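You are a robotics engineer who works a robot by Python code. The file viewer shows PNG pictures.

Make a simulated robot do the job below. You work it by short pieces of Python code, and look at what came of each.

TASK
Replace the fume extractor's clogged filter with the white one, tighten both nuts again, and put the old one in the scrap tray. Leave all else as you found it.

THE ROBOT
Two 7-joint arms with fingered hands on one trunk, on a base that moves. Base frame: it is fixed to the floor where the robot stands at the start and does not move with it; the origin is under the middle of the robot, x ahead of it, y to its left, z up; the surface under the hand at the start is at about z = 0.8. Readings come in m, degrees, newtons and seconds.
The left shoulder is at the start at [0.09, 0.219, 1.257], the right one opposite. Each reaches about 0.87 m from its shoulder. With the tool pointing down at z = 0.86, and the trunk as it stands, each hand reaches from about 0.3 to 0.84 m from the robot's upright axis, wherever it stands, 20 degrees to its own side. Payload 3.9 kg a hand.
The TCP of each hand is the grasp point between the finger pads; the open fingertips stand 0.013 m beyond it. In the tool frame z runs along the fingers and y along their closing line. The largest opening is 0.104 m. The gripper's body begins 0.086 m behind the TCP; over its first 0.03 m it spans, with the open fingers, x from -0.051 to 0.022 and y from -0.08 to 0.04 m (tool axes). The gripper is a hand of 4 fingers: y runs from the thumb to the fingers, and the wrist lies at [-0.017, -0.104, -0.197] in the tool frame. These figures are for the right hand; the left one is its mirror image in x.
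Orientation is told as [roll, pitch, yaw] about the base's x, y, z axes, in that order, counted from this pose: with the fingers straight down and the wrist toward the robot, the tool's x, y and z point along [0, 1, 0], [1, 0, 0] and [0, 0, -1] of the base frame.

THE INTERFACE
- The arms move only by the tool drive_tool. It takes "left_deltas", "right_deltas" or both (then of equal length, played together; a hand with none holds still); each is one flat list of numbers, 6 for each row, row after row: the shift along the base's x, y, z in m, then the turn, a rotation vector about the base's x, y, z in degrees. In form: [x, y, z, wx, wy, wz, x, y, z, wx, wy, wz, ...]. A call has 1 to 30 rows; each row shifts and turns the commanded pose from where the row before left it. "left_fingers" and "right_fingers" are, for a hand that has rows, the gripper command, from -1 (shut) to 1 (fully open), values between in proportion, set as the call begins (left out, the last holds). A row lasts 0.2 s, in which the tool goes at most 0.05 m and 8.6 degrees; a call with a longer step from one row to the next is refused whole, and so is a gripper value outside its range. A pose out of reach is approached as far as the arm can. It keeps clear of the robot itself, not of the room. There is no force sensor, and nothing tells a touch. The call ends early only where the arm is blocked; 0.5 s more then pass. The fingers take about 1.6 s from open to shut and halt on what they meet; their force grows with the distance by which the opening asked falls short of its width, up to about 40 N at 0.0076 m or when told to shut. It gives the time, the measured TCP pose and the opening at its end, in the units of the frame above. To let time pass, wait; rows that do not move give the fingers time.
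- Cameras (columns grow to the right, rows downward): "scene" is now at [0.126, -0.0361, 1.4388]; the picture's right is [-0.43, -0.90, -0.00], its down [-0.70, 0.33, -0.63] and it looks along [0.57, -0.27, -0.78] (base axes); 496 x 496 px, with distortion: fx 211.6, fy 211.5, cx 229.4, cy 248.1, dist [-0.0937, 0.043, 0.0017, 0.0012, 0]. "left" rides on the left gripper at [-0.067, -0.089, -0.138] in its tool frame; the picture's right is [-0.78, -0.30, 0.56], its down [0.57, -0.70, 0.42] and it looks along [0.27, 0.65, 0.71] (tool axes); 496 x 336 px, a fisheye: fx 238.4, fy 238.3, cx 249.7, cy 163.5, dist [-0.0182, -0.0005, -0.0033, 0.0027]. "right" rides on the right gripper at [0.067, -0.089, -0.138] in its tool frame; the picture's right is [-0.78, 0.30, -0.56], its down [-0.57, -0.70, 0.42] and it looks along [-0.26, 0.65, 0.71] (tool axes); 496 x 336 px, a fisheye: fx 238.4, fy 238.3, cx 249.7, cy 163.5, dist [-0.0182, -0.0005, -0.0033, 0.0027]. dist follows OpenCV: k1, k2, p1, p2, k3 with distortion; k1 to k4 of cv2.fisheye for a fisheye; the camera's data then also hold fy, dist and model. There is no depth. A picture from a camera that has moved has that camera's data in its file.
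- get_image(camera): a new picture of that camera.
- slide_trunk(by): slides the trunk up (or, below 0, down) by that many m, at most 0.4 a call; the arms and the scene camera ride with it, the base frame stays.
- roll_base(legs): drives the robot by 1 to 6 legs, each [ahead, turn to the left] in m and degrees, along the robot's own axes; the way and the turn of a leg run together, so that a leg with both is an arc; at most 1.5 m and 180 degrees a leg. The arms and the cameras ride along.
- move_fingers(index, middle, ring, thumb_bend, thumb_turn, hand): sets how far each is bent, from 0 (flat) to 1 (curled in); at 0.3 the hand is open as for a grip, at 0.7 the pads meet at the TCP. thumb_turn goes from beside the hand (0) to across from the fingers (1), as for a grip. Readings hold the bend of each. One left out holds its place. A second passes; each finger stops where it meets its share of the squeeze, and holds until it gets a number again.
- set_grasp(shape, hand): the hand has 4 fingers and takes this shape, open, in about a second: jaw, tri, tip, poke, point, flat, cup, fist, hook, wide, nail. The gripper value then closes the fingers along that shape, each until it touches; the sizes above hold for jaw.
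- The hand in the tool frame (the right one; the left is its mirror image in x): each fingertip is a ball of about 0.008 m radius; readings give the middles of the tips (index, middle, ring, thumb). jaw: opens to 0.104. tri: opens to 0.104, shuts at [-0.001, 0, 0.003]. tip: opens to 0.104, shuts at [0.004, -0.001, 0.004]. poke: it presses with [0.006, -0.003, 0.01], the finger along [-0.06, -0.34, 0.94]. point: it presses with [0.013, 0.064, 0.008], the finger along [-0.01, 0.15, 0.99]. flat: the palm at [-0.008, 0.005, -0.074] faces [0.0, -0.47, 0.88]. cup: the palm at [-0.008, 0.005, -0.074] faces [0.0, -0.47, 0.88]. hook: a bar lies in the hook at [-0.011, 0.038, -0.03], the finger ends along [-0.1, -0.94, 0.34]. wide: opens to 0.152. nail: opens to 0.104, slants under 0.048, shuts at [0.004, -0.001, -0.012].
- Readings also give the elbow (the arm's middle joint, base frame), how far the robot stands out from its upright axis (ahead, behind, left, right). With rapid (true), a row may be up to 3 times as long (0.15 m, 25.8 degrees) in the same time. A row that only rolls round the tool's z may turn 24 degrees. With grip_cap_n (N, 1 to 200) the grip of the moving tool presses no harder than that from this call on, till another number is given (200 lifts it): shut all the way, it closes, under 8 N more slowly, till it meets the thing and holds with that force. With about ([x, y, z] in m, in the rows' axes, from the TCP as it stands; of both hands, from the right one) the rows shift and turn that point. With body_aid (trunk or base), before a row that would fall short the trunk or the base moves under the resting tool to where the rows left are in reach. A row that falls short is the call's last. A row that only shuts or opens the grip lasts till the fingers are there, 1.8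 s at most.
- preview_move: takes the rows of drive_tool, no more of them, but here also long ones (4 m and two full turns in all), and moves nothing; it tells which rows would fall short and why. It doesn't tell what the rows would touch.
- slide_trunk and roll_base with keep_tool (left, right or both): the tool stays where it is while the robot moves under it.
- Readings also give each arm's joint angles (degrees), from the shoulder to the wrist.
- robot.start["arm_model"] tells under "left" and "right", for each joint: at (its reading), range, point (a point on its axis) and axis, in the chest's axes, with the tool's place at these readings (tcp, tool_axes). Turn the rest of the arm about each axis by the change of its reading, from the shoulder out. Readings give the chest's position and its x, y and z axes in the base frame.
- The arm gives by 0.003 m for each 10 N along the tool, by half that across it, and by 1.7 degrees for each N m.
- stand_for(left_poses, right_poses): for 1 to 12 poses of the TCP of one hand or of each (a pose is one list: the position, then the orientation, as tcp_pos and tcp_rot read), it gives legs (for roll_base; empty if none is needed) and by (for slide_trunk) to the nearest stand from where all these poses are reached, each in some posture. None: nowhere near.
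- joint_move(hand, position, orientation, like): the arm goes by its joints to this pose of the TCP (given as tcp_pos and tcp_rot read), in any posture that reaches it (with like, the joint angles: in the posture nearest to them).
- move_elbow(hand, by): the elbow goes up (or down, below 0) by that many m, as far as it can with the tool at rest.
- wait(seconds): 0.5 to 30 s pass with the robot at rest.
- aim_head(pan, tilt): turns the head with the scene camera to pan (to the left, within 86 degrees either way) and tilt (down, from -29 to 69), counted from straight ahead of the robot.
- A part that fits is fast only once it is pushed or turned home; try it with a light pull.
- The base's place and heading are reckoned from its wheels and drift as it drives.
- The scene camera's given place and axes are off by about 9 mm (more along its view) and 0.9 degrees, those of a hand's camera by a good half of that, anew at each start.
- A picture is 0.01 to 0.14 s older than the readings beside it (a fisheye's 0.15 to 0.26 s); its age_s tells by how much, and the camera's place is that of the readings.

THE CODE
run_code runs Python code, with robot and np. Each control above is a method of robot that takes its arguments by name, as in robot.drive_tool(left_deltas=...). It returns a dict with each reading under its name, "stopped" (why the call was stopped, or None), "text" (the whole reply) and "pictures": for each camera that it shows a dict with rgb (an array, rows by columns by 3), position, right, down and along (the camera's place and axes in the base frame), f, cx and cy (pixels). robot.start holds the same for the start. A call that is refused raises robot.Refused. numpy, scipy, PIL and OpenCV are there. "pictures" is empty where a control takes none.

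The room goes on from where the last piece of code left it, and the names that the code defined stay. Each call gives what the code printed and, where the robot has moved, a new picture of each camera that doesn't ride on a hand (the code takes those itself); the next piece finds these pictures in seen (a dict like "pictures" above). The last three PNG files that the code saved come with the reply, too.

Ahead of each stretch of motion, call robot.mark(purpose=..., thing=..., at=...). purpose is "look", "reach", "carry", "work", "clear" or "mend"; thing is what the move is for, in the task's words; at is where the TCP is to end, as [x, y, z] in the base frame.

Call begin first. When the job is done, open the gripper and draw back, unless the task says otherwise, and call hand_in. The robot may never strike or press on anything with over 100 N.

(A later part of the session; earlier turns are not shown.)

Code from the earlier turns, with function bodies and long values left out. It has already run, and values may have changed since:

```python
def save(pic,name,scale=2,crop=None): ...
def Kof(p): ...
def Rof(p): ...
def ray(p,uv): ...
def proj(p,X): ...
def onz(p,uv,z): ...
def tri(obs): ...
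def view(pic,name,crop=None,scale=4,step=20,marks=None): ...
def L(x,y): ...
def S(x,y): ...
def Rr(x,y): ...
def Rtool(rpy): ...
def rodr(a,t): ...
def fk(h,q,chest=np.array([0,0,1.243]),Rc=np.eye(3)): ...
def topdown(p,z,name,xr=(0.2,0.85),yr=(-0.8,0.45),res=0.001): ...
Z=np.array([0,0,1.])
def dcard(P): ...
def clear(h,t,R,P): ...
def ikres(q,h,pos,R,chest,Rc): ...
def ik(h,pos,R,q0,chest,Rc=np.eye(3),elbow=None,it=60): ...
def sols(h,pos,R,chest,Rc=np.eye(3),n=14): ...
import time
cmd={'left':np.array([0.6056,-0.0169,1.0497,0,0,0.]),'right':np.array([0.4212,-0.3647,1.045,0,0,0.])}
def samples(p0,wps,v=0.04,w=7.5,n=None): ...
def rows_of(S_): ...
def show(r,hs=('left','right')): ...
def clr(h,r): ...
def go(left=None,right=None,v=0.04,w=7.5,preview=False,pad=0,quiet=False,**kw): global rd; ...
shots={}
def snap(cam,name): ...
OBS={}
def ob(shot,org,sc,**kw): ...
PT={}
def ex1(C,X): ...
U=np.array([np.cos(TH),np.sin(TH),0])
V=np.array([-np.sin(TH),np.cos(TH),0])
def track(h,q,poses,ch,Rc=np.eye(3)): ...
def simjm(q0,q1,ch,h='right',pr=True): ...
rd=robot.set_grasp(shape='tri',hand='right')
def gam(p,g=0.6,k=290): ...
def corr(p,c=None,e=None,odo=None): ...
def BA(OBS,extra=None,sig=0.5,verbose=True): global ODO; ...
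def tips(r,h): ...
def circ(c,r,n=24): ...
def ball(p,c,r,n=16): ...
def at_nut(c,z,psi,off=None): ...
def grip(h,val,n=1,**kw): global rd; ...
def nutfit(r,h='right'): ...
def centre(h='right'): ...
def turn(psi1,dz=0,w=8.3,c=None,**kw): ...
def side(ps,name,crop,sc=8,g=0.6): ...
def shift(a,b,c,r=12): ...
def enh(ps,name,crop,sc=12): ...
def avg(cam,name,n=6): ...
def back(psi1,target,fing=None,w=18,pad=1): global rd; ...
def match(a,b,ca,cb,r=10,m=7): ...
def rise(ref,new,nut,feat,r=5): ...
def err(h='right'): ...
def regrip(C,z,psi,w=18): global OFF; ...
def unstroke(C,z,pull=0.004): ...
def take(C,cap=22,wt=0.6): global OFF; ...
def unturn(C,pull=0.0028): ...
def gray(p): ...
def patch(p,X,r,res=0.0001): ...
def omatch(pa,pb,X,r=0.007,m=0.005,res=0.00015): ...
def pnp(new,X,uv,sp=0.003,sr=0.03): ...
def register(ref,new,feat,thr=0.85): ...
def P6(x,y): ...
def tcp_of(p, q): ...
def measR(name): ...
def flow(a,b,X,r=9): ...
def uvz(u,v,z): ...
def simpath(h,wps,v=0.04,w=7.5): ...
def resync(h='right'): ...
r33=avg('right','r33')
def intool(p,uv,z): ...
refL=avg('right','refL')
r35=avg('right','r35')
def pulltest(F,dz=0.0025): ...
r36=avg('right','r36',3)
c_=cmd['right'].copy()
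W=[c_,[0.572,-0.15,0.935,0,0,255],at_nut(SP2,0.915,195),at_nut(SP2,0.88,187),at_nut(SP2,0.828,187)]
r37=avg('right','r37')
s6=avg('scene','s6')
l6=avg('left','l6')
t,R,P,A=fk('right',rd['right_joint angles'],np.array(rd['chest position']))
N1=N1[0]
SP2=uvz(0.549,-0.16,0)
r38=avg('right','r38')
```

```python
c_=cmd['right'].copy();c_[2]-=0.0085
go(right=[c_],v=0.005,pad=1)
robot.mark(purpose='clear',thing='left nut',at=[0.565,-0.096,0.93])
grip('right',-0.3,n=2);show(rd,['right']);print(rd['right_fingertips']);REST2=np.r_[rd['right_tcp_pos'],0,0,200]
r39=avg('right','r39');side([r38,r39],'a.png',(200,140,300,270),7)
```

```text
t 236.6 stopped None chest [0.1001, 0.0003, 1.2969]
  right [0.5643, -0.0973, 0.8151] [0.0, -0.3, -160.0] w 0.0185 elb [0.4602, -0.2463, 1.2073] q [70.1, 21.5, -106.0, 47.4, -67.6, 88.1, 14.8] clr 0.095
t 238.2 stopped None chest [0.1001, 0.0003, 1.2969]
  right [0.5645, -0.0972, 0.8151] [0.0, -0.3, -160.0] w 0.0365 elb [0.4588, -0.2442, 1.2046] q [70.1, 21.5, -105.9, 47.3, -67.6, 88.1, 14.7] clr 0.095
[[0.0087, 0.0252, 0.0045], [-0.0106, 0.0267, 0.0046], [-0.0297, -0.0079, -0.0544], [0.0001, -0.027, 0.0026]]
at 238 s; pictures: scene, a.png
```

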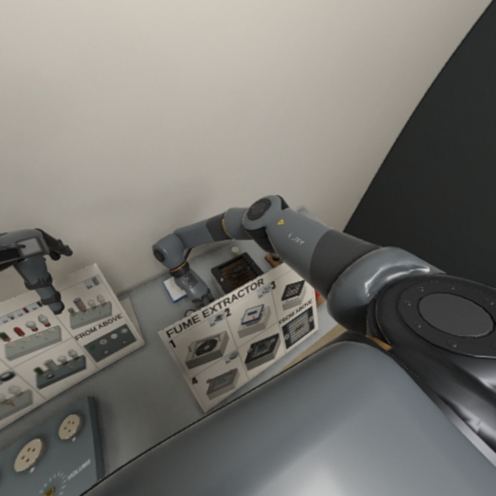

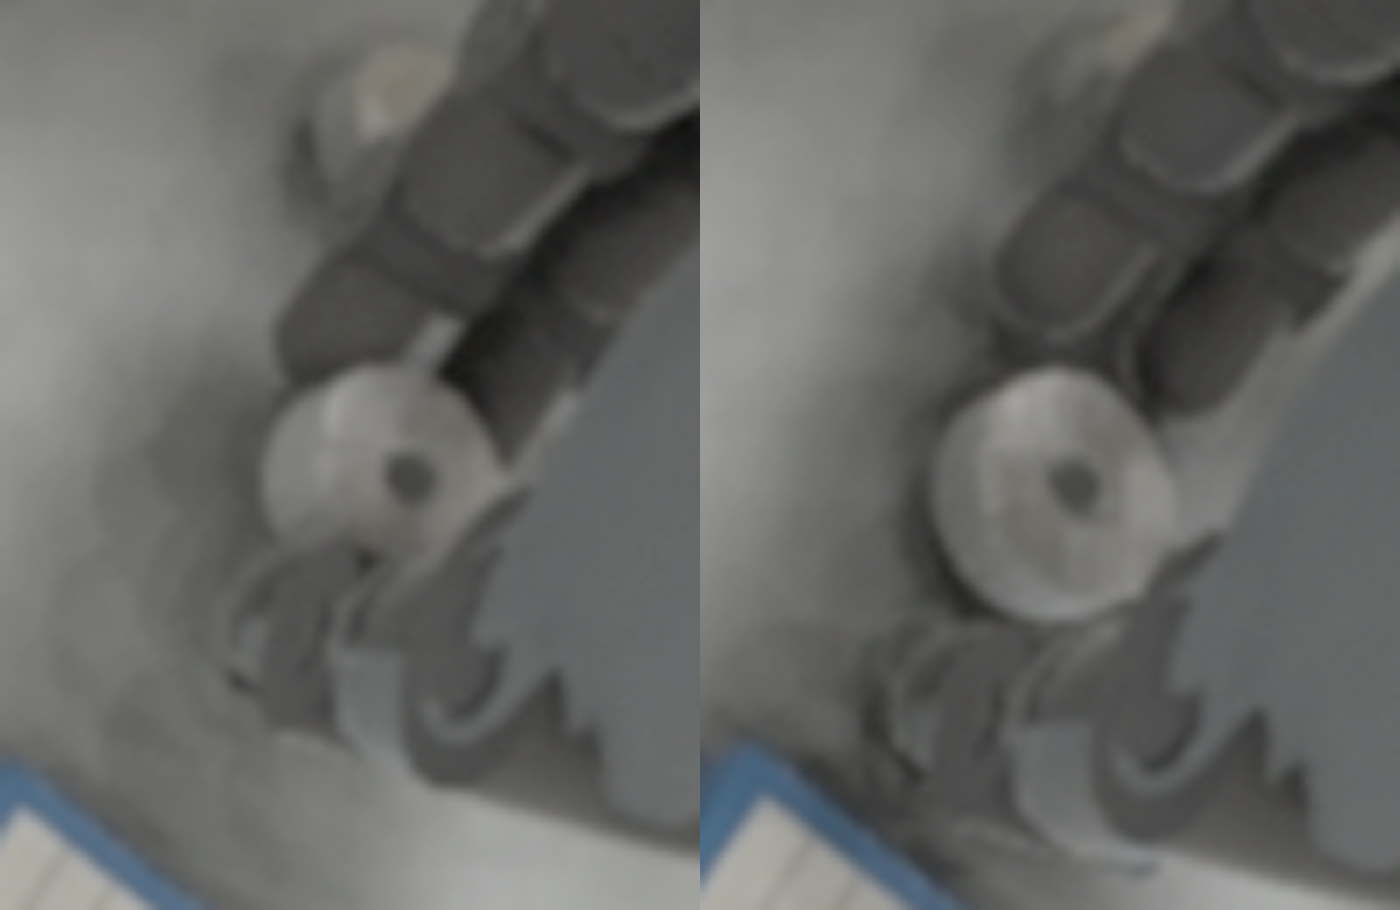

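```python
view(gam(r37),'a.png',(0,0,270,230),5,10);view(gam(l6),'b.png',(420,70,496,190),10,10)
def clear(h,t,R,P):
    s=np.linspace(0,1,14)[:,None];sx=1 if h=='right' else -1
    fore=dcard(P[5]+(P[4]-P[5])*s).min()-0.055
    hand=dcard(P[5]+(t+R@[0,-0.02,-0.086]-P[5])*s).min()-0.05
    cam=dcard(t+R@[0.067*sx,-0.089,-0.138])[0]-0.025
    return min(fore,hand,cam)
resync();cmd['left']=np.r_[rd['left_tcp_pos'],0,0,0]
Lw=[[0.545,0.02,1.14,0,0,-45],[0.565,-0.15,1.05,0,0,-80],[0.574,-0.235,0.96,0,0,-85]]
o=simpath('left',Lw+[[0.574,-0.24,0.895,0,0,-85]],v=0.03);print([int(x[2]*1000) for x in o])
go(left=Lw+[[0.574,-0.24,0.895,0,0,-85]],preview=True);
```

```text
10 of 22 min clr 0.137 end q [  80.   60.  -72.  113.  -95.   51. -166.] elb [0.4206 0.3943 1.335 ]
[202, 199, 194, 184, 175, 166, 158, 151, 143, 136]
19 left hand would fall short: row 11, 12, 13, 14, 15, 16, 17, 18, 19 (row 11: joint 7 at its end (1 is at the shoulder); short by 0.036 m and 7.0 degrees; the last pose is in reach with the trunk moved by 0.1 m; with body_aid the robot looks for a place from which the rows are in reach)
left fingertips at the last pose, as now bent (base frame): [[0.567, -0.3, 0.892], [0.59, -0.299, 0.891], [0.614, -0.297, 0.895], [0.568, -0.18, 0.893]]
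at 238 s; pictures: scene, a.png, b.png
```

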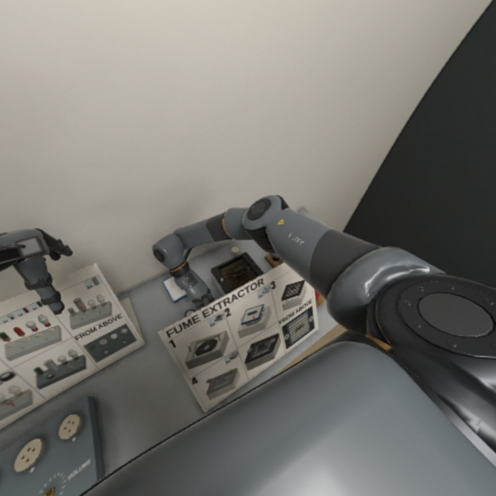

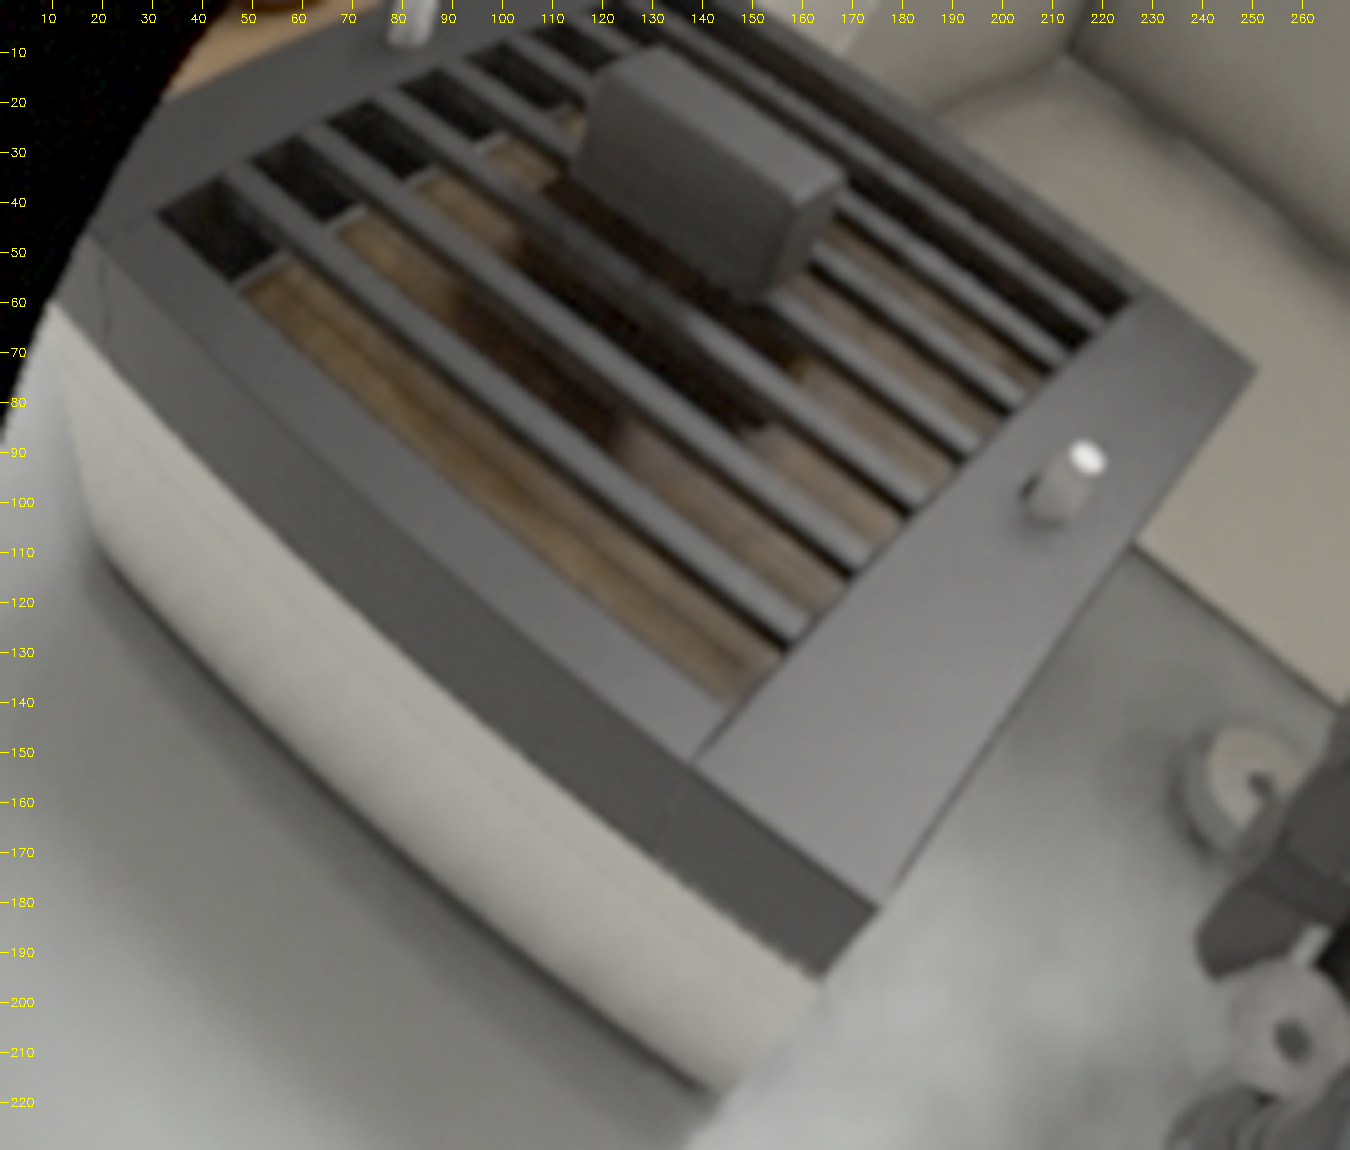

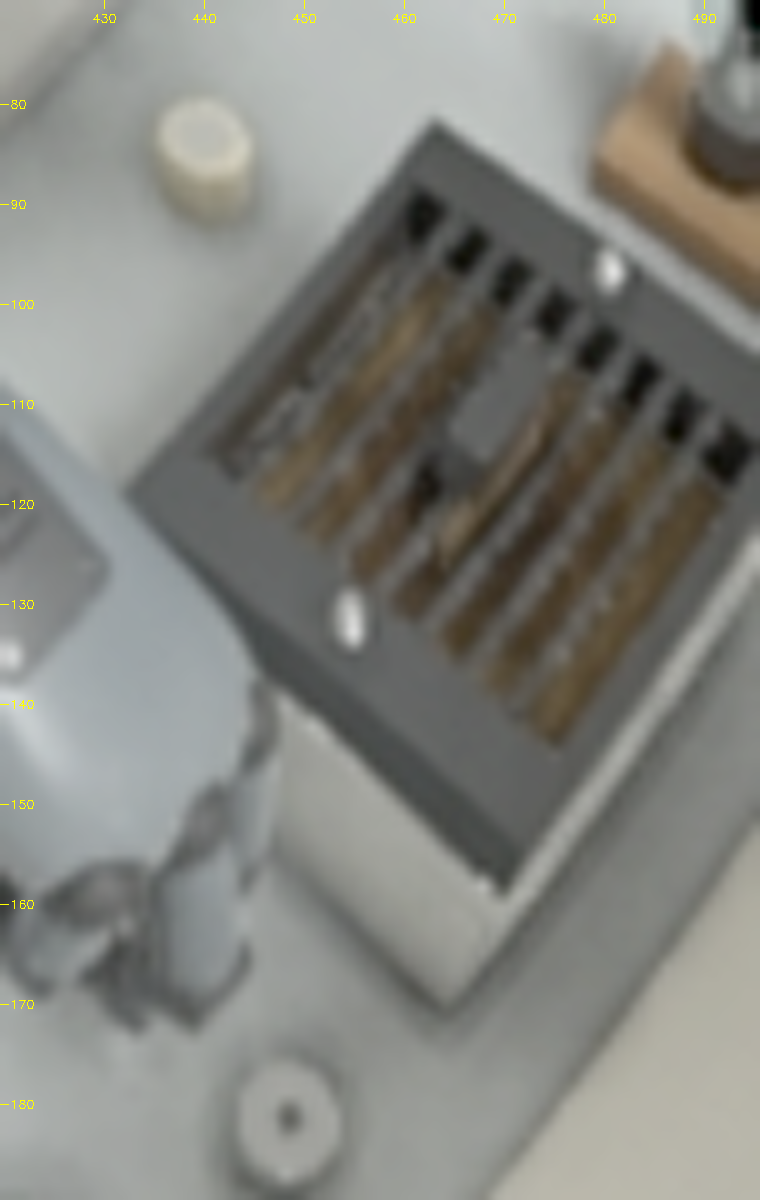

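```python
ch=np.array(rd['chest position'])
for pose in([0.574,-0.24,0.895,0,0,-85],[0.574,-0.24,0.96,0,0,-85]):
    print(pose)
    for c,q,el in sols('left',np.array(pose[:3]),Rtool(pose[3:]),ch,n=20): print('  %.3f'%c,np.round(q),np.round(el,2))
```

```text
[0.574, -0.24, 0.895, 0, 0, -85]
  0.058 [  56.    2.  -61.   52. -107.   50.  141.] [0.42 0.16 1.14]
  0.058 [  97.    3. -115.   75.  110.  -13.   -5.] [0.46 0.12 1.31]
  0.058 [ 100.    1. -117.   74.  121.  -11.  -11.] [0.46 0.1  1.32]
  0.042 [ 59.   5. -74.  74.  63. -47.  -9.] [0.43 0.18 1.15]
  -0.006 [ 46.  -2. -59.  72.  49. -59. -19.] [0.39 0.16 1.1 ]
  -0.036 [  33.  -21.  -15.   57. -157.   70.  122.] [0.33 0.1  1.08]
  -0.036 [  33.  -21.  -15.   57. -157.   70.  122.] [0.33 0.1  1.08]
  -0.051 [ 31. -21. -35.  67.  25. -71. -37.] [0.31 0.09 1.08]
[0.574, -0.24, 0.96, 0, 0, -85]
  0.054 [ 110.    5. -131.   77.   30.   13.   89.] [0.46 0.11 1.37]
  0.054 [ 66.   8. -67.  60. -98.  51. 150.] [0.45 0.18 1.19]
  0.054 [  93.   11. -109.   64.  -43.   26.  138.] [0.47 0.16 1.3 ]
  0.054 [ 123.   -5. -140.   82.   78.   19.   57.] [0.42 0.06 1.4 ]
  0.054 [ 81.  11. -90.  61. -72.  37. 148.] [0.47 0.18 1.25]
  0.054 [ 100.    9. -120.   68.  -19.   19.  124.] [0.47 0.14 1.33]
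  0.054 [ 110.    5. -131.   77.   28.   13.   90.] [0.46 0.11 1.37]
  0.054 [  89.   11. -103.   62.  -53.   29.  143.] [0.47 0.16 1.29]
  0.040 [ 54.   4. -61.  81.  55. -62. -10.] [0.42 0.18 1.13]
  -0.013 [  38.  -16.  -22.   64. -149.   76.  132.] [0.35 0.11 1.09]
  -0.028 [ 34. -21. -34.  75.  25. -79. -32.] [0.32 0.09 1.08]
  -0.030 [ 34. -20. -35.  75.  26. -79. -32.] [0.32 0.09 1.08]
at 238 s; pictures: none, as the robot has not moved
```

```python
q0=np.array(rd['left_joint angles'])
for tgt in([0.53,0.02,1.15,0,0,-88],[0.55,-0.10,1.12,0,0,-88]):
  for seed in([85,50,-85,100,-85,55,155],[85,50,-90,110,85,-55,-20]):
    q1,e=ik('left',np.array(tgt[:3]),Rtool(tgt[3:]),seed,ch);print(tgt,np.round(q1),'e %.3f'%e,np.round(simjm(q0,q1,ch,'left',pr=False),3))
    S_=samples(np.array(tgt,float),[[0.574,-0.235,0.96,0,0,-85],[0.574,-0.24,0.895,0,0,-85],[0.574,-0.24,0.96,0,0,-85],[0.55,-0.05,1.08,0,0,-88],[0.50,0.16,1.13,0,0,-95]],0.03)
    o=track('left',q1,S_,ch);print('   ',len(o),len(S_),'clr %.3f'%min(x[2] for x in o),'j7',int(min(x[1][6] for x in o)),int(max(x[1][6] for x in o)),'j6',int(min(x[1][5] for x in o)),int(max(x[1][5] for x in o)),np.round(o[-1][1]))
tgt=[0.55,-0.10,1.12,0,0,-88]
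q1,e=ik('left',np.array(tgt[:3]),Rtool(tgt[3:]),[85,50,-85,100,-85,55,155],ch);simjm(q0,q1,ch,'left')
```

```text
[0.53, 0.02, 1.15, 0, 0, -88] [ 79.  70. -73. 112. -62.  54. 142.] e 0.000 [0.056 1.15  0.582]
    34 34 clr 0.049 j7 110 155 j6 35 60 [ 64.  95. -69. 119. -48.  60. 111.]
[0.53, 0.02, 1.15, 0, 0, -88] [ 86.  73. -72. 132. 111. -49. -15.] e 0.000 [0.325 1.15  0.652]
    34 34 clr 0.049 j7 -50 5 j6 -56 -30 [ 79.  98. -71. 136. 132. -56. -50.]
[0.55, -0.1, 1.12, 0, 0, -88] [ 84.  45. -76.  96. -72.  51. 153.] e 0.000 [0.079 1.12  0.605]
    30 30 clr 0.049 j7 111 155 j6 36 60 [ 62.  94. -66. 119. -49.  61. 111.]
[0.55, -0.1, 1.12, 0, 0, -88] [ 88.  49. -77. 118.  96. -47.  -2.] e 0.000 [0.316 1.12  0.64 ]
    30 30 clr 0.049 j7 -50 5 j6 -56 -31 [ 76.  98. -68. 136. 132. -57. -50.]
   [0.5203 0.1498 1.1896] wrist [0.4157 0.1666 1.3861] elb [0.2788 0.4799 1.4047] dev 0.00 clr 0.20
   [0.5344 0.1079 1.1929] wrist [0.4343 0.1567 1.3864] elb [0.3026 0.4724 1.3996] dev 0.02 clr 0.20
   [0.5524 0.0727 1.1988] wrist [0.4528 0.1454 1.3849] elb [0.3255 0.463  1.3938] dev 0.04 clr 0.20
   [0.5723 0.0459 1.2028] wrist [0.4708 0.1326 1.3817] elb [0.3473 0.4518 1.3872] dev 0.06 clr 0.20
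   [0.5909 0.0265 1.2012] wrist [0.488  0.1183 1.3768] elb [0.3679 0.4388 1.3799] dev 0.07 clr 0.20
   [0.6044 0.012  1.1924] wrist [0.5043 0.1026 1.3702] elb [0.3871 0.4242 1.372 ] dev 0.08 clr 0.19
   [ 0.6096 -0.0011  1.1771] wrist [0.5193 0.0855 1.3621] elb [0.4048 0.4081 1.3636] dev 0.08 clr 0.18
   [ 0.6049 -0.0166  1.1584] wrist [0.5329 0.067  1.3525] elb [0.4209 0.3906 1.3547] dev 0.07 clr 0.16
   [ 0.5912 -0.0375  1.1404] wrist [0.5449 0.0474 1.3416] elb [0.4352 0.3718 1.3455] dev 0.05 clr 0.15
   [ 0.5714 -0.0653  1.1268] wrist [0.555  0.0267 1.3296] elb [0.4476 0.3519 1.3359] dev 0.03 clr 0.15
   [ 0.55 -0.1   1.12] wrist [0.5632 0.005  1.3166] elb [0.458  0.331  1.3261] dev 0.00 clr 0.14
at 238 s; pictures: none, as the robot has not moved
```

```python
robot.mark(purpose='clear',thing='left nut; right hand makes room for the cover',at=[0.565,-0.44,1.02])
c_=cmd['right'].copy();c_[2]=0.835;go(right=[c_],v=0.008,quiet=True);r40=avg('right','r40',3)
c_=cmd['right'].copy();c_[2]=0.89
W=[c_,[0.562,-0.14,0.96,0,0,195],[0.563,-0.30,1.005,0,0,170],[0.565,-0.44,1.02,0,0,150]]
simpath('right',W);go(right=W,v=0.04,pad=2,right_fingers=-0.3)
r41=avg('right','r41')
robot.mark(purpose='reach',thing="the extractor's cover, by its handle",at=[0.574,-0.24,0.895])
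rd=robot.set_grasp(shape='tri',hand='left');l7=avg('left','l7',3)
rd=robot.joint_move(hand='left',position=tgt[:3],orientation=tgt[3:],like=[float(x) for x in q1]);show(rd)
cmd['left']=np.array(tgt,float)
l8=avg('left','l8');view(gam(l8),'a.png',scale=3);view(gam(r41),'b.png',scale=3)
```

```text
15 of 15 min clr 0.085 end q [  75.   80. -103.   63.  -52.  100.   20.] elb [ 0.3425 -0.4639  1.3373]
t 242.8 stopped None chest [0.0997, -0.0007, 1.2945]
  right [0.5644, -0.4396, 1.0188] [-0.3, -0.1, 149.8] w 0.0363 elb [0.3411, -0.4654, 1.3375] q [76.1, 79.4, -104.4, 62.9, -51.0, 99.5, 19.5] clr 0.100
t 248.9 stopped None chest [0.1008, -0.0001, 1.2948]
  left [0.5507, -0.1011, 1.1193] [0.0, 0.2, -87.8] w 0.1037 elb [0.4575, 0.3324, 1.3259] q [84.4, 45.6, -76.9, 96.0, -71.2, 51.2, 153.0] clr 0.140
  right [0.5644, -0.4397, 1.0187] [-0.2, 0.0, 149.9] w 0.0363 elb [0.3438, -0.4618, 1.3412] q [76.1, 79.4, -104.4, 62.9, -51.1, 99.4, 19.6] clr 0.101
at 249 s; pictures: scene, a.png, b.png
```

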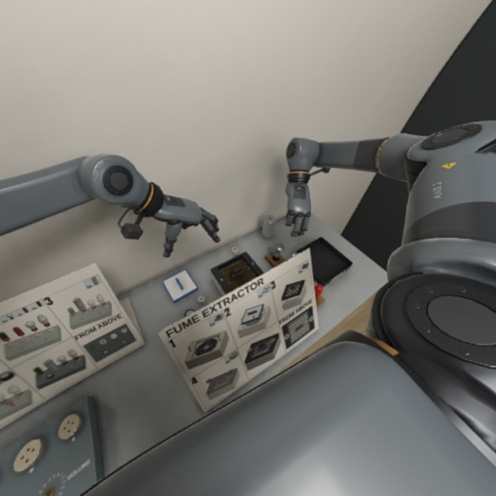

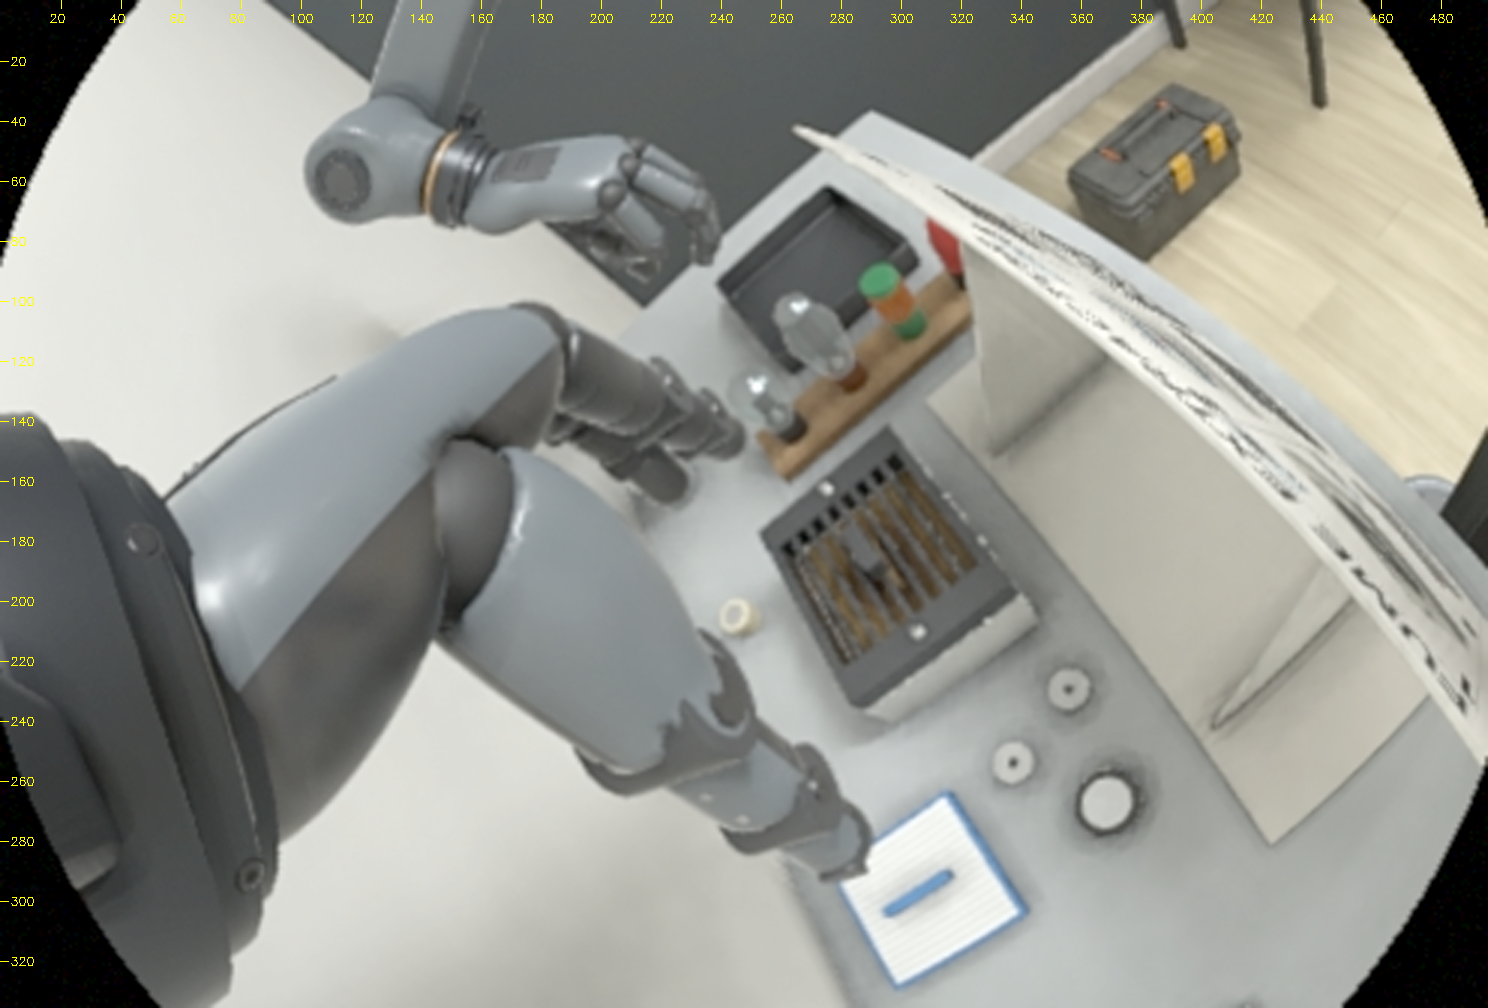

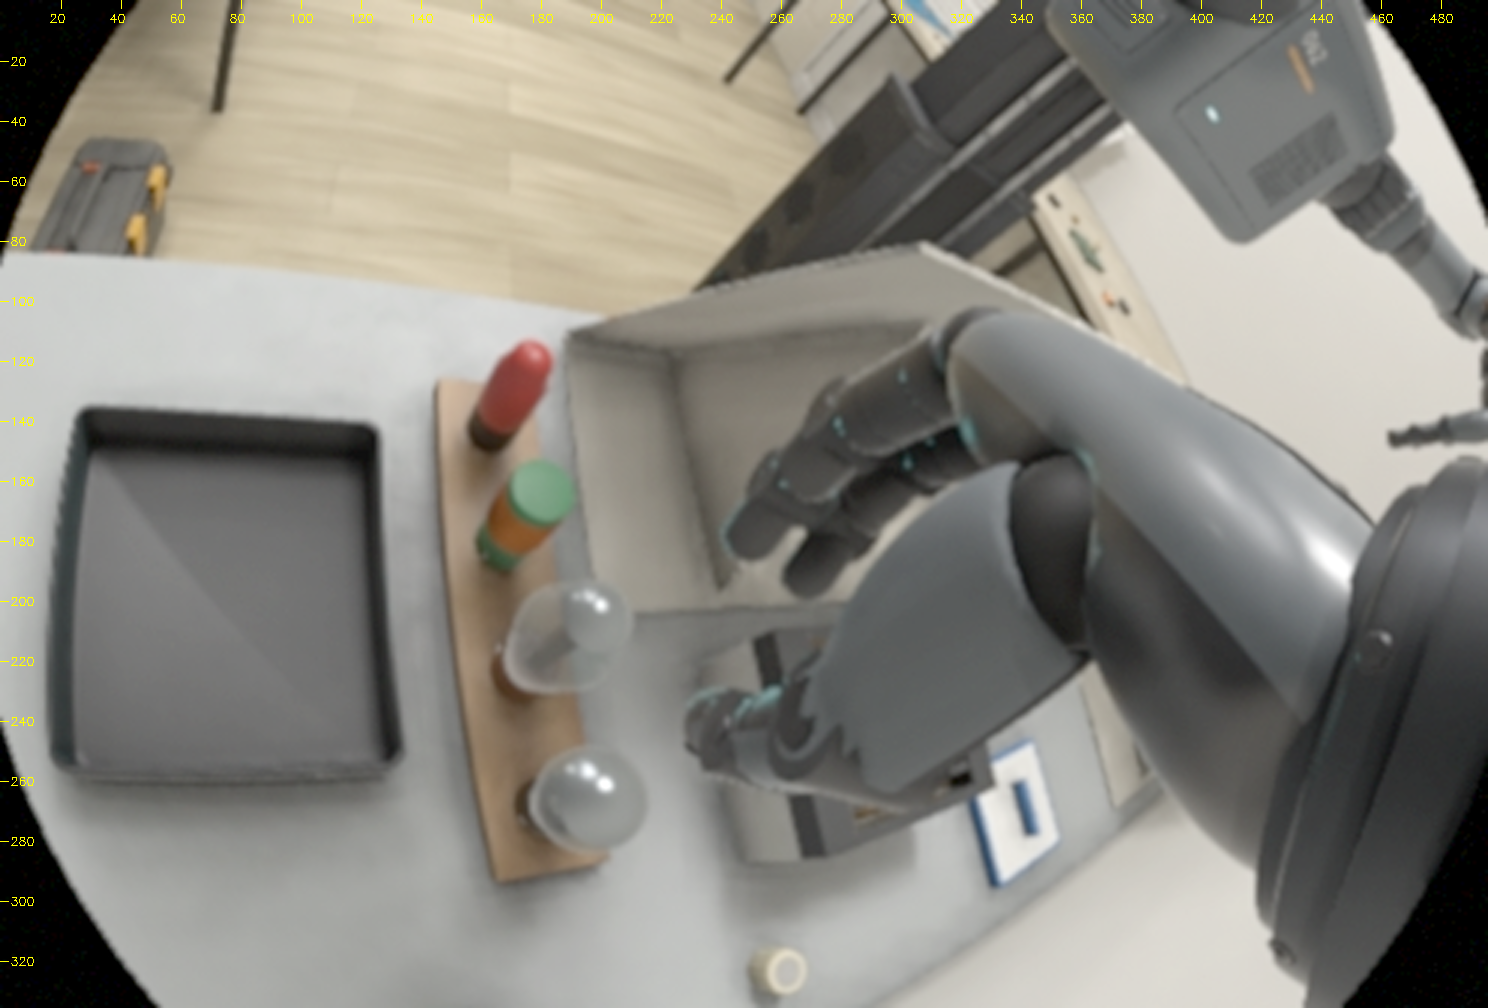

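```python
W=[[0.568,-0.20,1.02,0,0,-85.5],[0.5735,-0.239,0.955,0,0,-84.5]]
go(left=W,v=0.03,pad=2,left_fingers=0.05);print(err('left'),rd['left_fingertips'])
l9=avg('left','l9');view(gam(l9),'a.png',(200,110,420,336),5.5,10);view(gam(l8),'b.png',(230,130,400,336),6.5,10);view(gam(shots['r41']),'c.png',(220,190,370,336),8,10)
```

```text
t 251.4 stopped None chest [0.1009, -0.0001, 1.2948]
  left [0.574, -0.239, 0.9545] [0.0, 0.1, -84.8] w 0.0538 elb [0.467, 0.1766, 1.233] q [77.7, 11.1, -86.1, 60.4, -77.3, 39.1, 149.3] clr 0.053
[ 0.5  0.  -0.5] [[-0.0101, 0.0349, 0.0038], [0.0106, 0.0348, 0.0039], [0.0298, -0.0074, -0.0533], [-0.0001, -0.0357, 0.0035]]
at 251 s; pictures: scene, a.png, b.png, c.png
```

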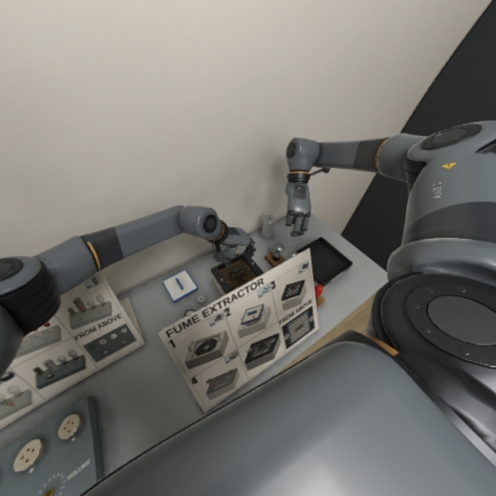

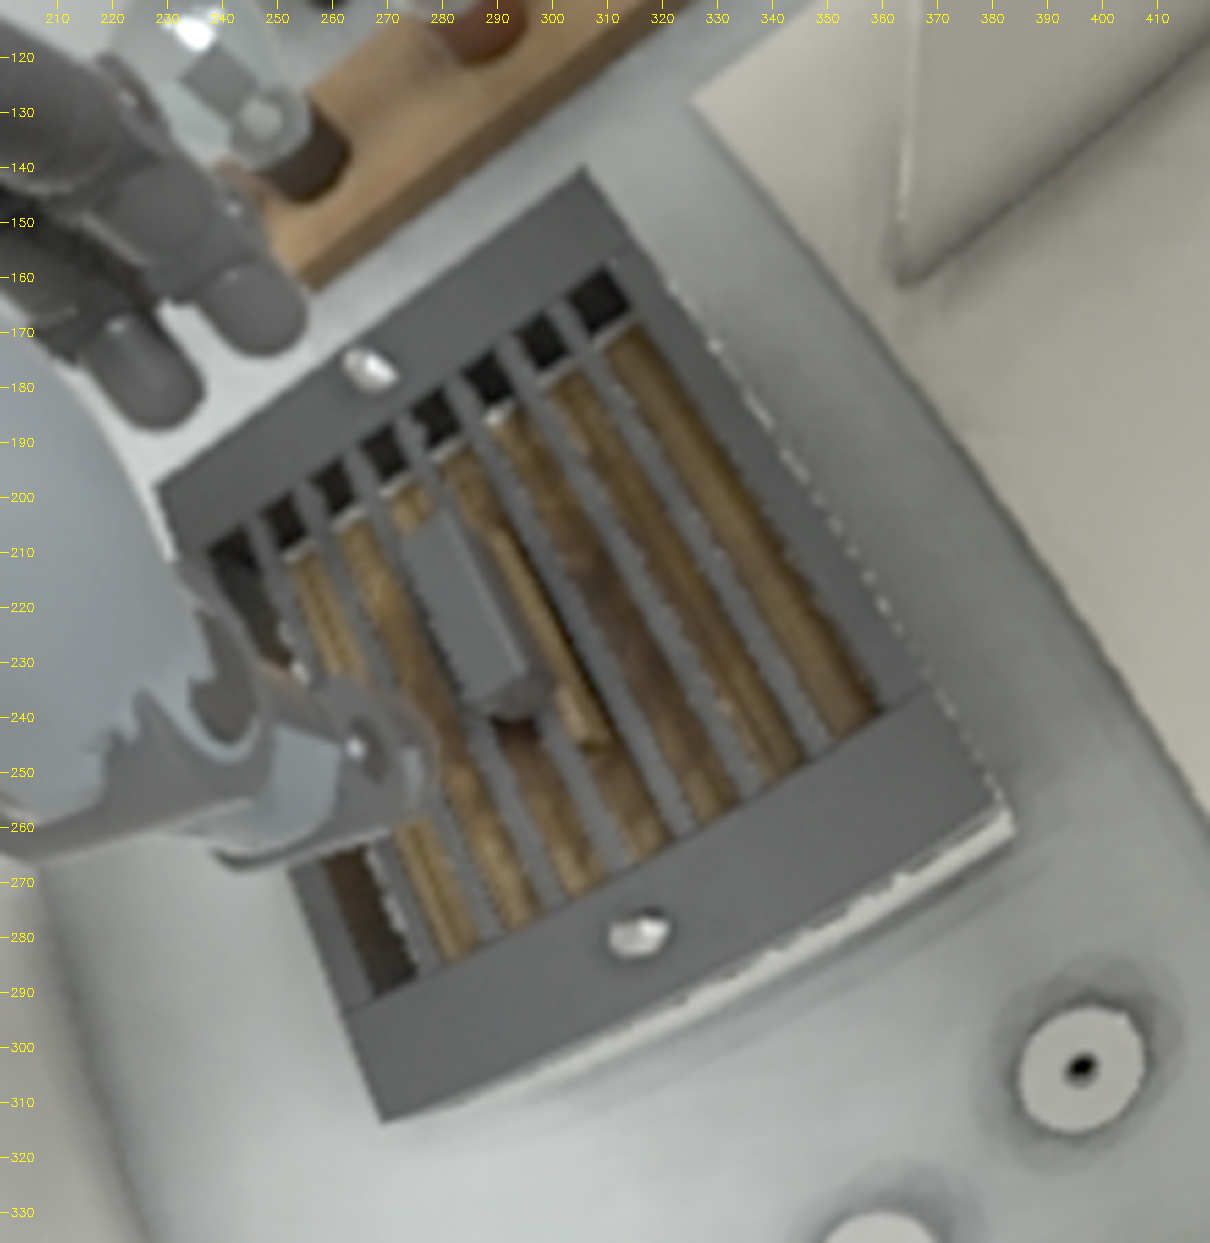

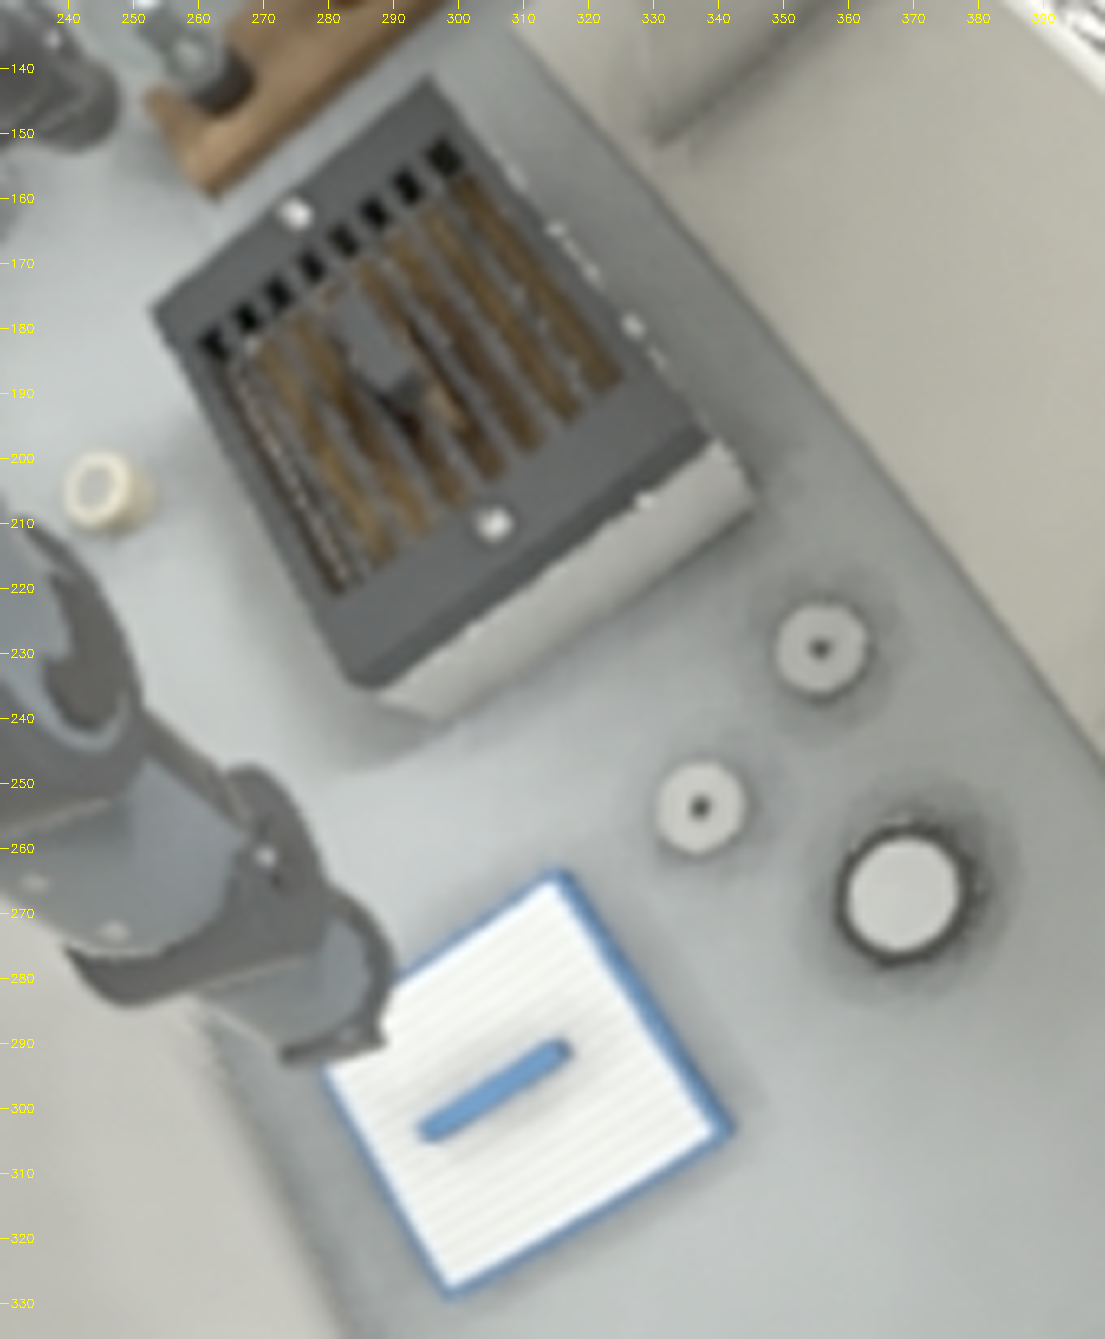

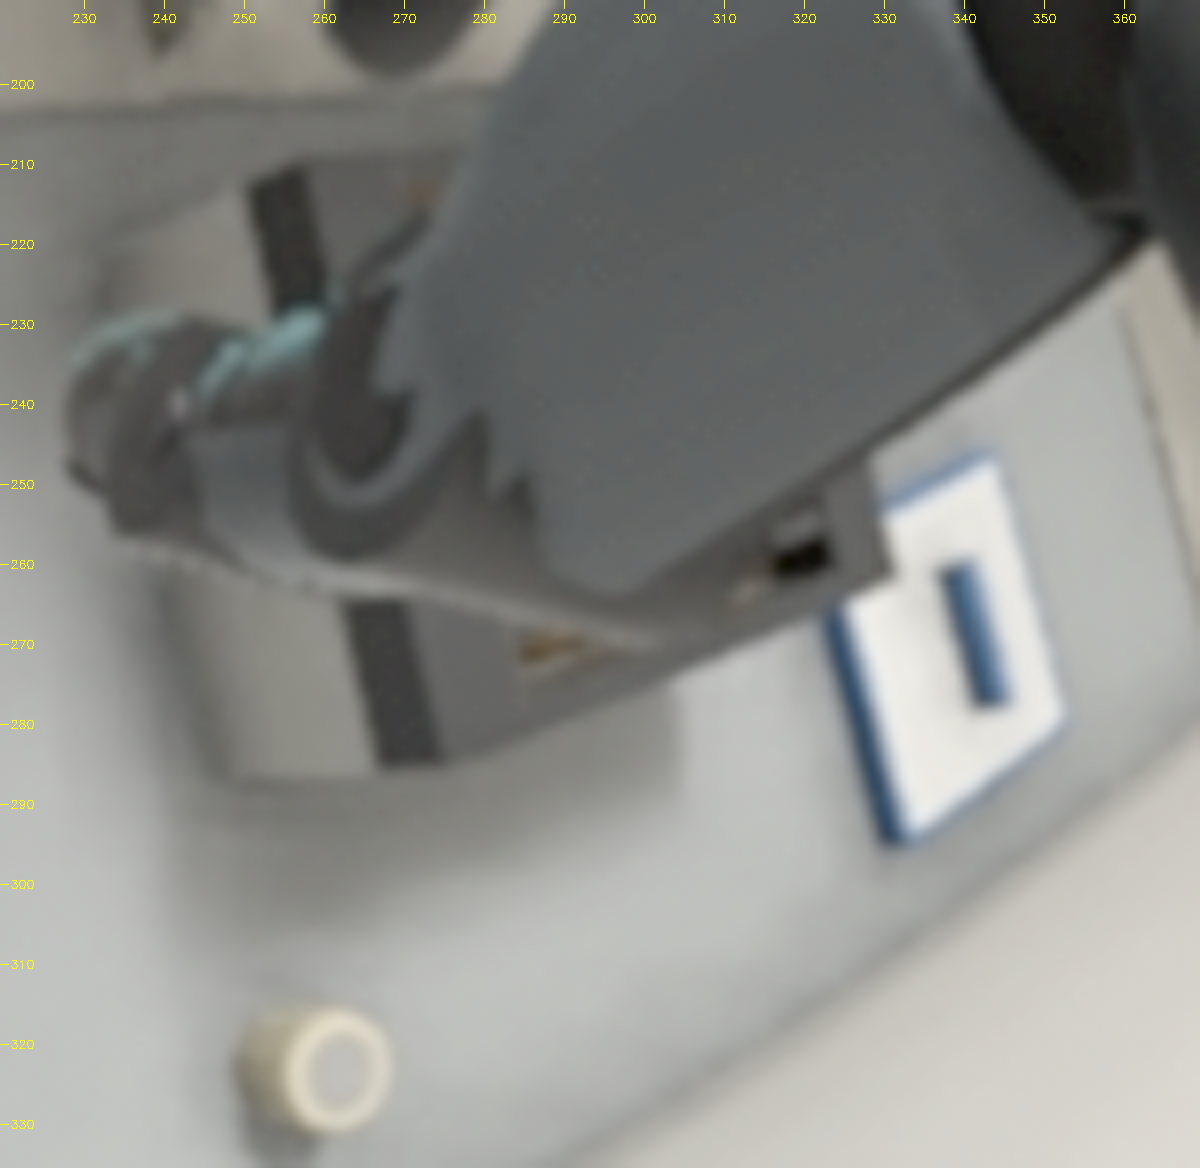

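```python
ob('l9',(200,110),5.5,dFR=(156,484),dNR=(583,164),dFL=(381,1123),sL=(625,939),sR=(359,362),N1=(1082,1068),plR=(692,97),gLF=(466,709),gLN=(528,678))
ob('l8',(230,130),6.5,dFR=(149,311),dNR=(429,73),dFL=(349,677),dNL=(706,425),k1=(97,490),k2=(903,893),N1=(820,649),N2=(700,807),fNR=(554,881),fNL=(718,1128),fFL=(453,1289),tF=(428,1132),tN=(560,1048))
ob('l8',(0,0),3,plL=(1271,845),plR=(929,402),TR=(793,128))
ob('r41',(220,190),8,dFR=(445,764),dFL=(895,577),dNR=(305,157),k1=(338,1070),fFR=(912,838),fFL=(1064,715),fNL=(992,460));ob('r41',(0,0),3,BR=(566,332),TR=(921,243))
ob('r37',(0,0),5,dFL=(878,909),dNL=(1257,369),sL=(1087,458),gLF=(795,203),gLN=(848,182));ob('r37',(0,0),3,fNR=(665,765),fNL=(908,870),TL=(1482,293))
ob('l6',(420,70),10,dFR=(435,119),dFL=(124,494),k1=(203,136),N1=(289,1118));ob('l6',(280,0),5,k2=(707,997),fFR=(537,668),fFL=(416,794),fNL=(545,919))
ob('r35',(70,60),4.5,k1=(685,155),fNR=(200,757),N1=(566,1124));ob('r33',(120,100),5,N1=(332,339),k2=(501,152),fNR=(684,500))
ob('r39',(200,140),7,N2=(375,486),fNR=(66,797))
ob('r10',(70,100),5,k1=(214,201),cFR=(592,289));ob('r10',(0,0),3,cyl=(674,66))
def ex2(C,X): return ex1(C,X)+[(X[k][2]-X['cFL'][2])/0.0004 for k in('dFR','dFL','dNL','dNR')]+[(X['N1'][2]-X['N2'][2])/0.0004]
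OBS.pop(('l9','sR'))
t0=time.time();BA(OBS,ex2);print(time.time()-t0)
p=corr(l9);T=tips(l9['rd'],'left')
view(gam(l9),'a.png',(200,140,330,300),7,10,np.r_[ball(p,T[0],.008),ball(p,T[1],.008),ball(p,T[3],.008)])
```

```text
l0 {} rms 0.24; l1 {} rms 0.22; l2 {} rms 0.21; l6 {} rms 0.28; l8 {'dFL': (0.2, 1.2), 'fFL': (0.0, -0.8), 'plR': (-0.9, -0.3)} rms 0.44; l9 {} rms 0.16; r0 {'k1': (0.9, 1.1), 'BR': (-0.1, -1.5), 'fFL': (-1.1, -0.4)} rms 0.74; r10 {} rms 0.17; r2 {'BR': (-1.2, -0.3), 'plR': (-0.1, 0.9)} rms 0.45; r3 {} rms 0.24; r33 {} rms 0.17; r35 {'fNR': (-0.9, 0.1)} rms 0.39; r37 {'fNL': (-0.8, 0.0)} rms 0.26; r39 {} rms 0.08; r4 {} rms 0.26; r41 {'fFR': (0.2, -1.5), 'TR': (0.4, 1.1)} rms 0.51; r5 {'BR2': (-1.1, -0.1)} rms 0.34; r6 {} rms 0.37; s0 {} rms 0.28; 
odo [-0.      0.0001 -0.    ]
left [-0.2854  3.6581 -3.3705] [-0.1051 -0.0095  0.643 ]
right [-1.3697 -0.1836  0.7641] [-0.33    0.6638  0.1351]
scene [ 2.9907 -1.0397 -2.4006] [0.6416 0.2641 0.0663]
BL [0.2573 0.016  0.8063]; BR [ 0.3017 -0.3989  0.8064]; BR2 [0.5002 0.1221 0.8059]; N1 [ 0.5126 -0.1183  0.8149]; N2 [ 0.5648 -0.0955  0.8148]; TL [0.4076 0.0324 1.0655]; TR [ 0.4517 -0.3849  1.0658]; TR2 [0.6485 0.1382 1.0654]; cFL [ 0.6227 -0.1593  0.8791]; cFR [ 0.6397 -0.3073  0.879 ]; cNL [ 0.5043 -0.1724  0.879 ]; cNRb [ 0.5214 -0.3201  0.8597]; cyl [ 0.732  -0.4698  0.9043]; dFL [ 0.6249 -0.1606  0.8792]; dFR [ 0.6394 -0.3093  0.8791]; dNL [ 0.5062 -0.1725  0.879 ]; dNR [ 0.521  -0.3213  0.8794]; fFL [0.6906 0.0074 0.8124]; fFR [ 0.7044 -0.082   0.8124]; fNL [ 0.5996 -0.0055  0.8126]; fNR [ 0.6137 -0.0968  0.8124]; gLF [ 0.5774 -0.2224  0.8979]; gLN [ 0.5659 -0.2233  0.8965]; h1 [ 0.5689 -0.2557  0.8931]; h2 [ 0.5797 -0.2525  0.8914]; k1 [ 0.7099 -0.3004  0.8201]; k2 [ 0.5229 -0.0417  0.8202]; nL [ 0.5643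 -0.1773  0.8932]; nR [ 0.579  -0.3024  0.8931]; plL [0.4482 0.037  0.804 ]; plR [ 0.4925 -0.3799  0.8036]; sL [ 0.5674 -0.1771  0.8895]; tF [ 0.6755 -0.0406  0.8255]; tN [ 0.6283 -0.0486  0.8259]; tray [ 0.4354 -0.6716  0.8421]; 21.218987464904785
at 251 s; pictures: a.png
```

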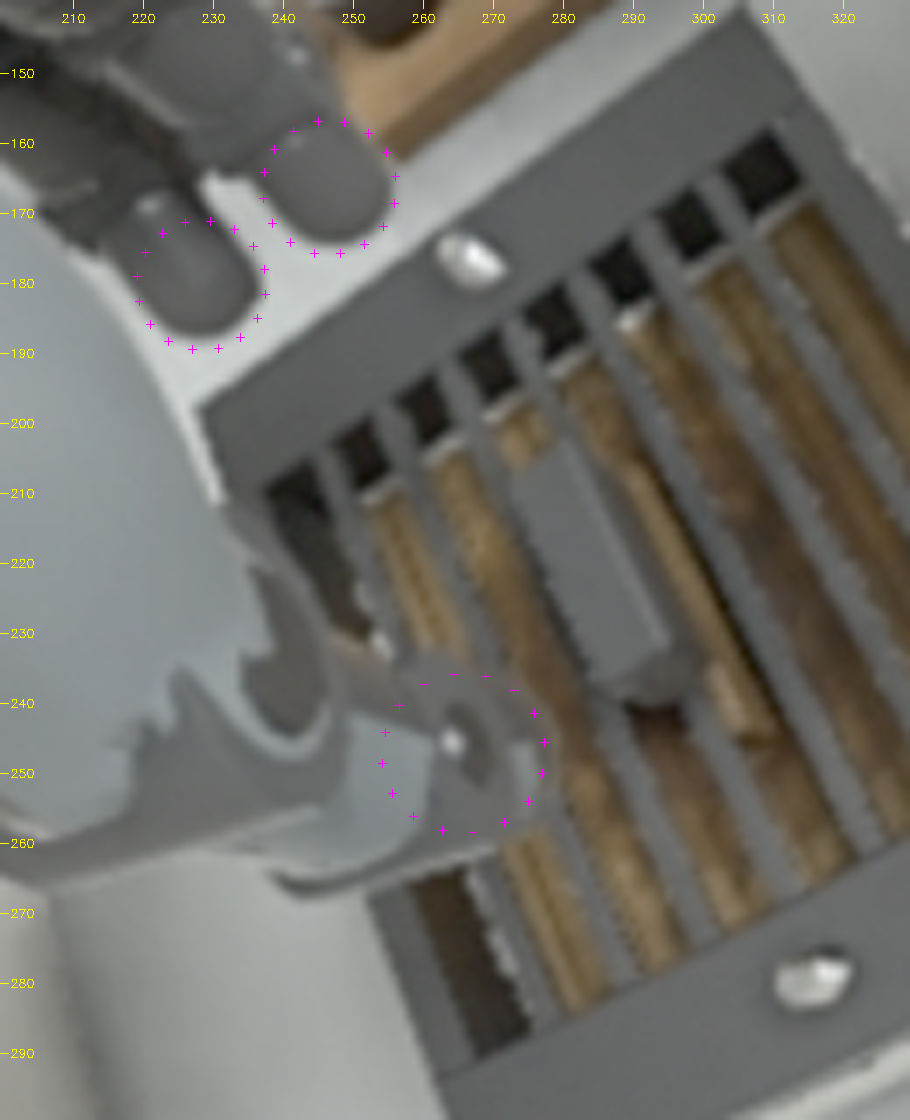

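```python
CC=np.mean([PT[k] for k in('dFL','dFR','dNL','dNR')],0);YAW=5.65
go(left=[[CC[0],CC[1],0.925,0,0,YAW-90],[CC[0],CC[1],0.8932,0,0,YAW-90]],v=0.014,pad=2);print(err('left'))
l10=avg('left','l10');p=corr(l10)
def rect(c,a,b,yaw,z):
    R=rodr(Z,np.radians(yaw));return np.array([np.r_[c[:2],z]+R@[i*a,j*b,0] for i,j in((1,1),(1,-1),(-1,-1),(-1,1))])
view(gam(l10),'a.png',(190,110,400,336),5.5,10,proj(p,np.r_[rect(CC,.006,.018,YAW,.897),rect(CC,.0597,.0748,YAW,.879)]))
```

```text
t 253.4 stopped None chest [0.1009, -0.0002, 1.2948]
  left [0.5728, -0.2415, 0.8923] [0.1, 0.1, -84.3] w 0.0538 elb [0.456, 0.1623, 1.1992] q [71.4, 6.0, -87.8, 52.3, -77.2, 35.5, 143.1] clr 0.058
[-0.0865 -0.5687 -0.9   ]
at 253 s; pictures: scene, a.png
```

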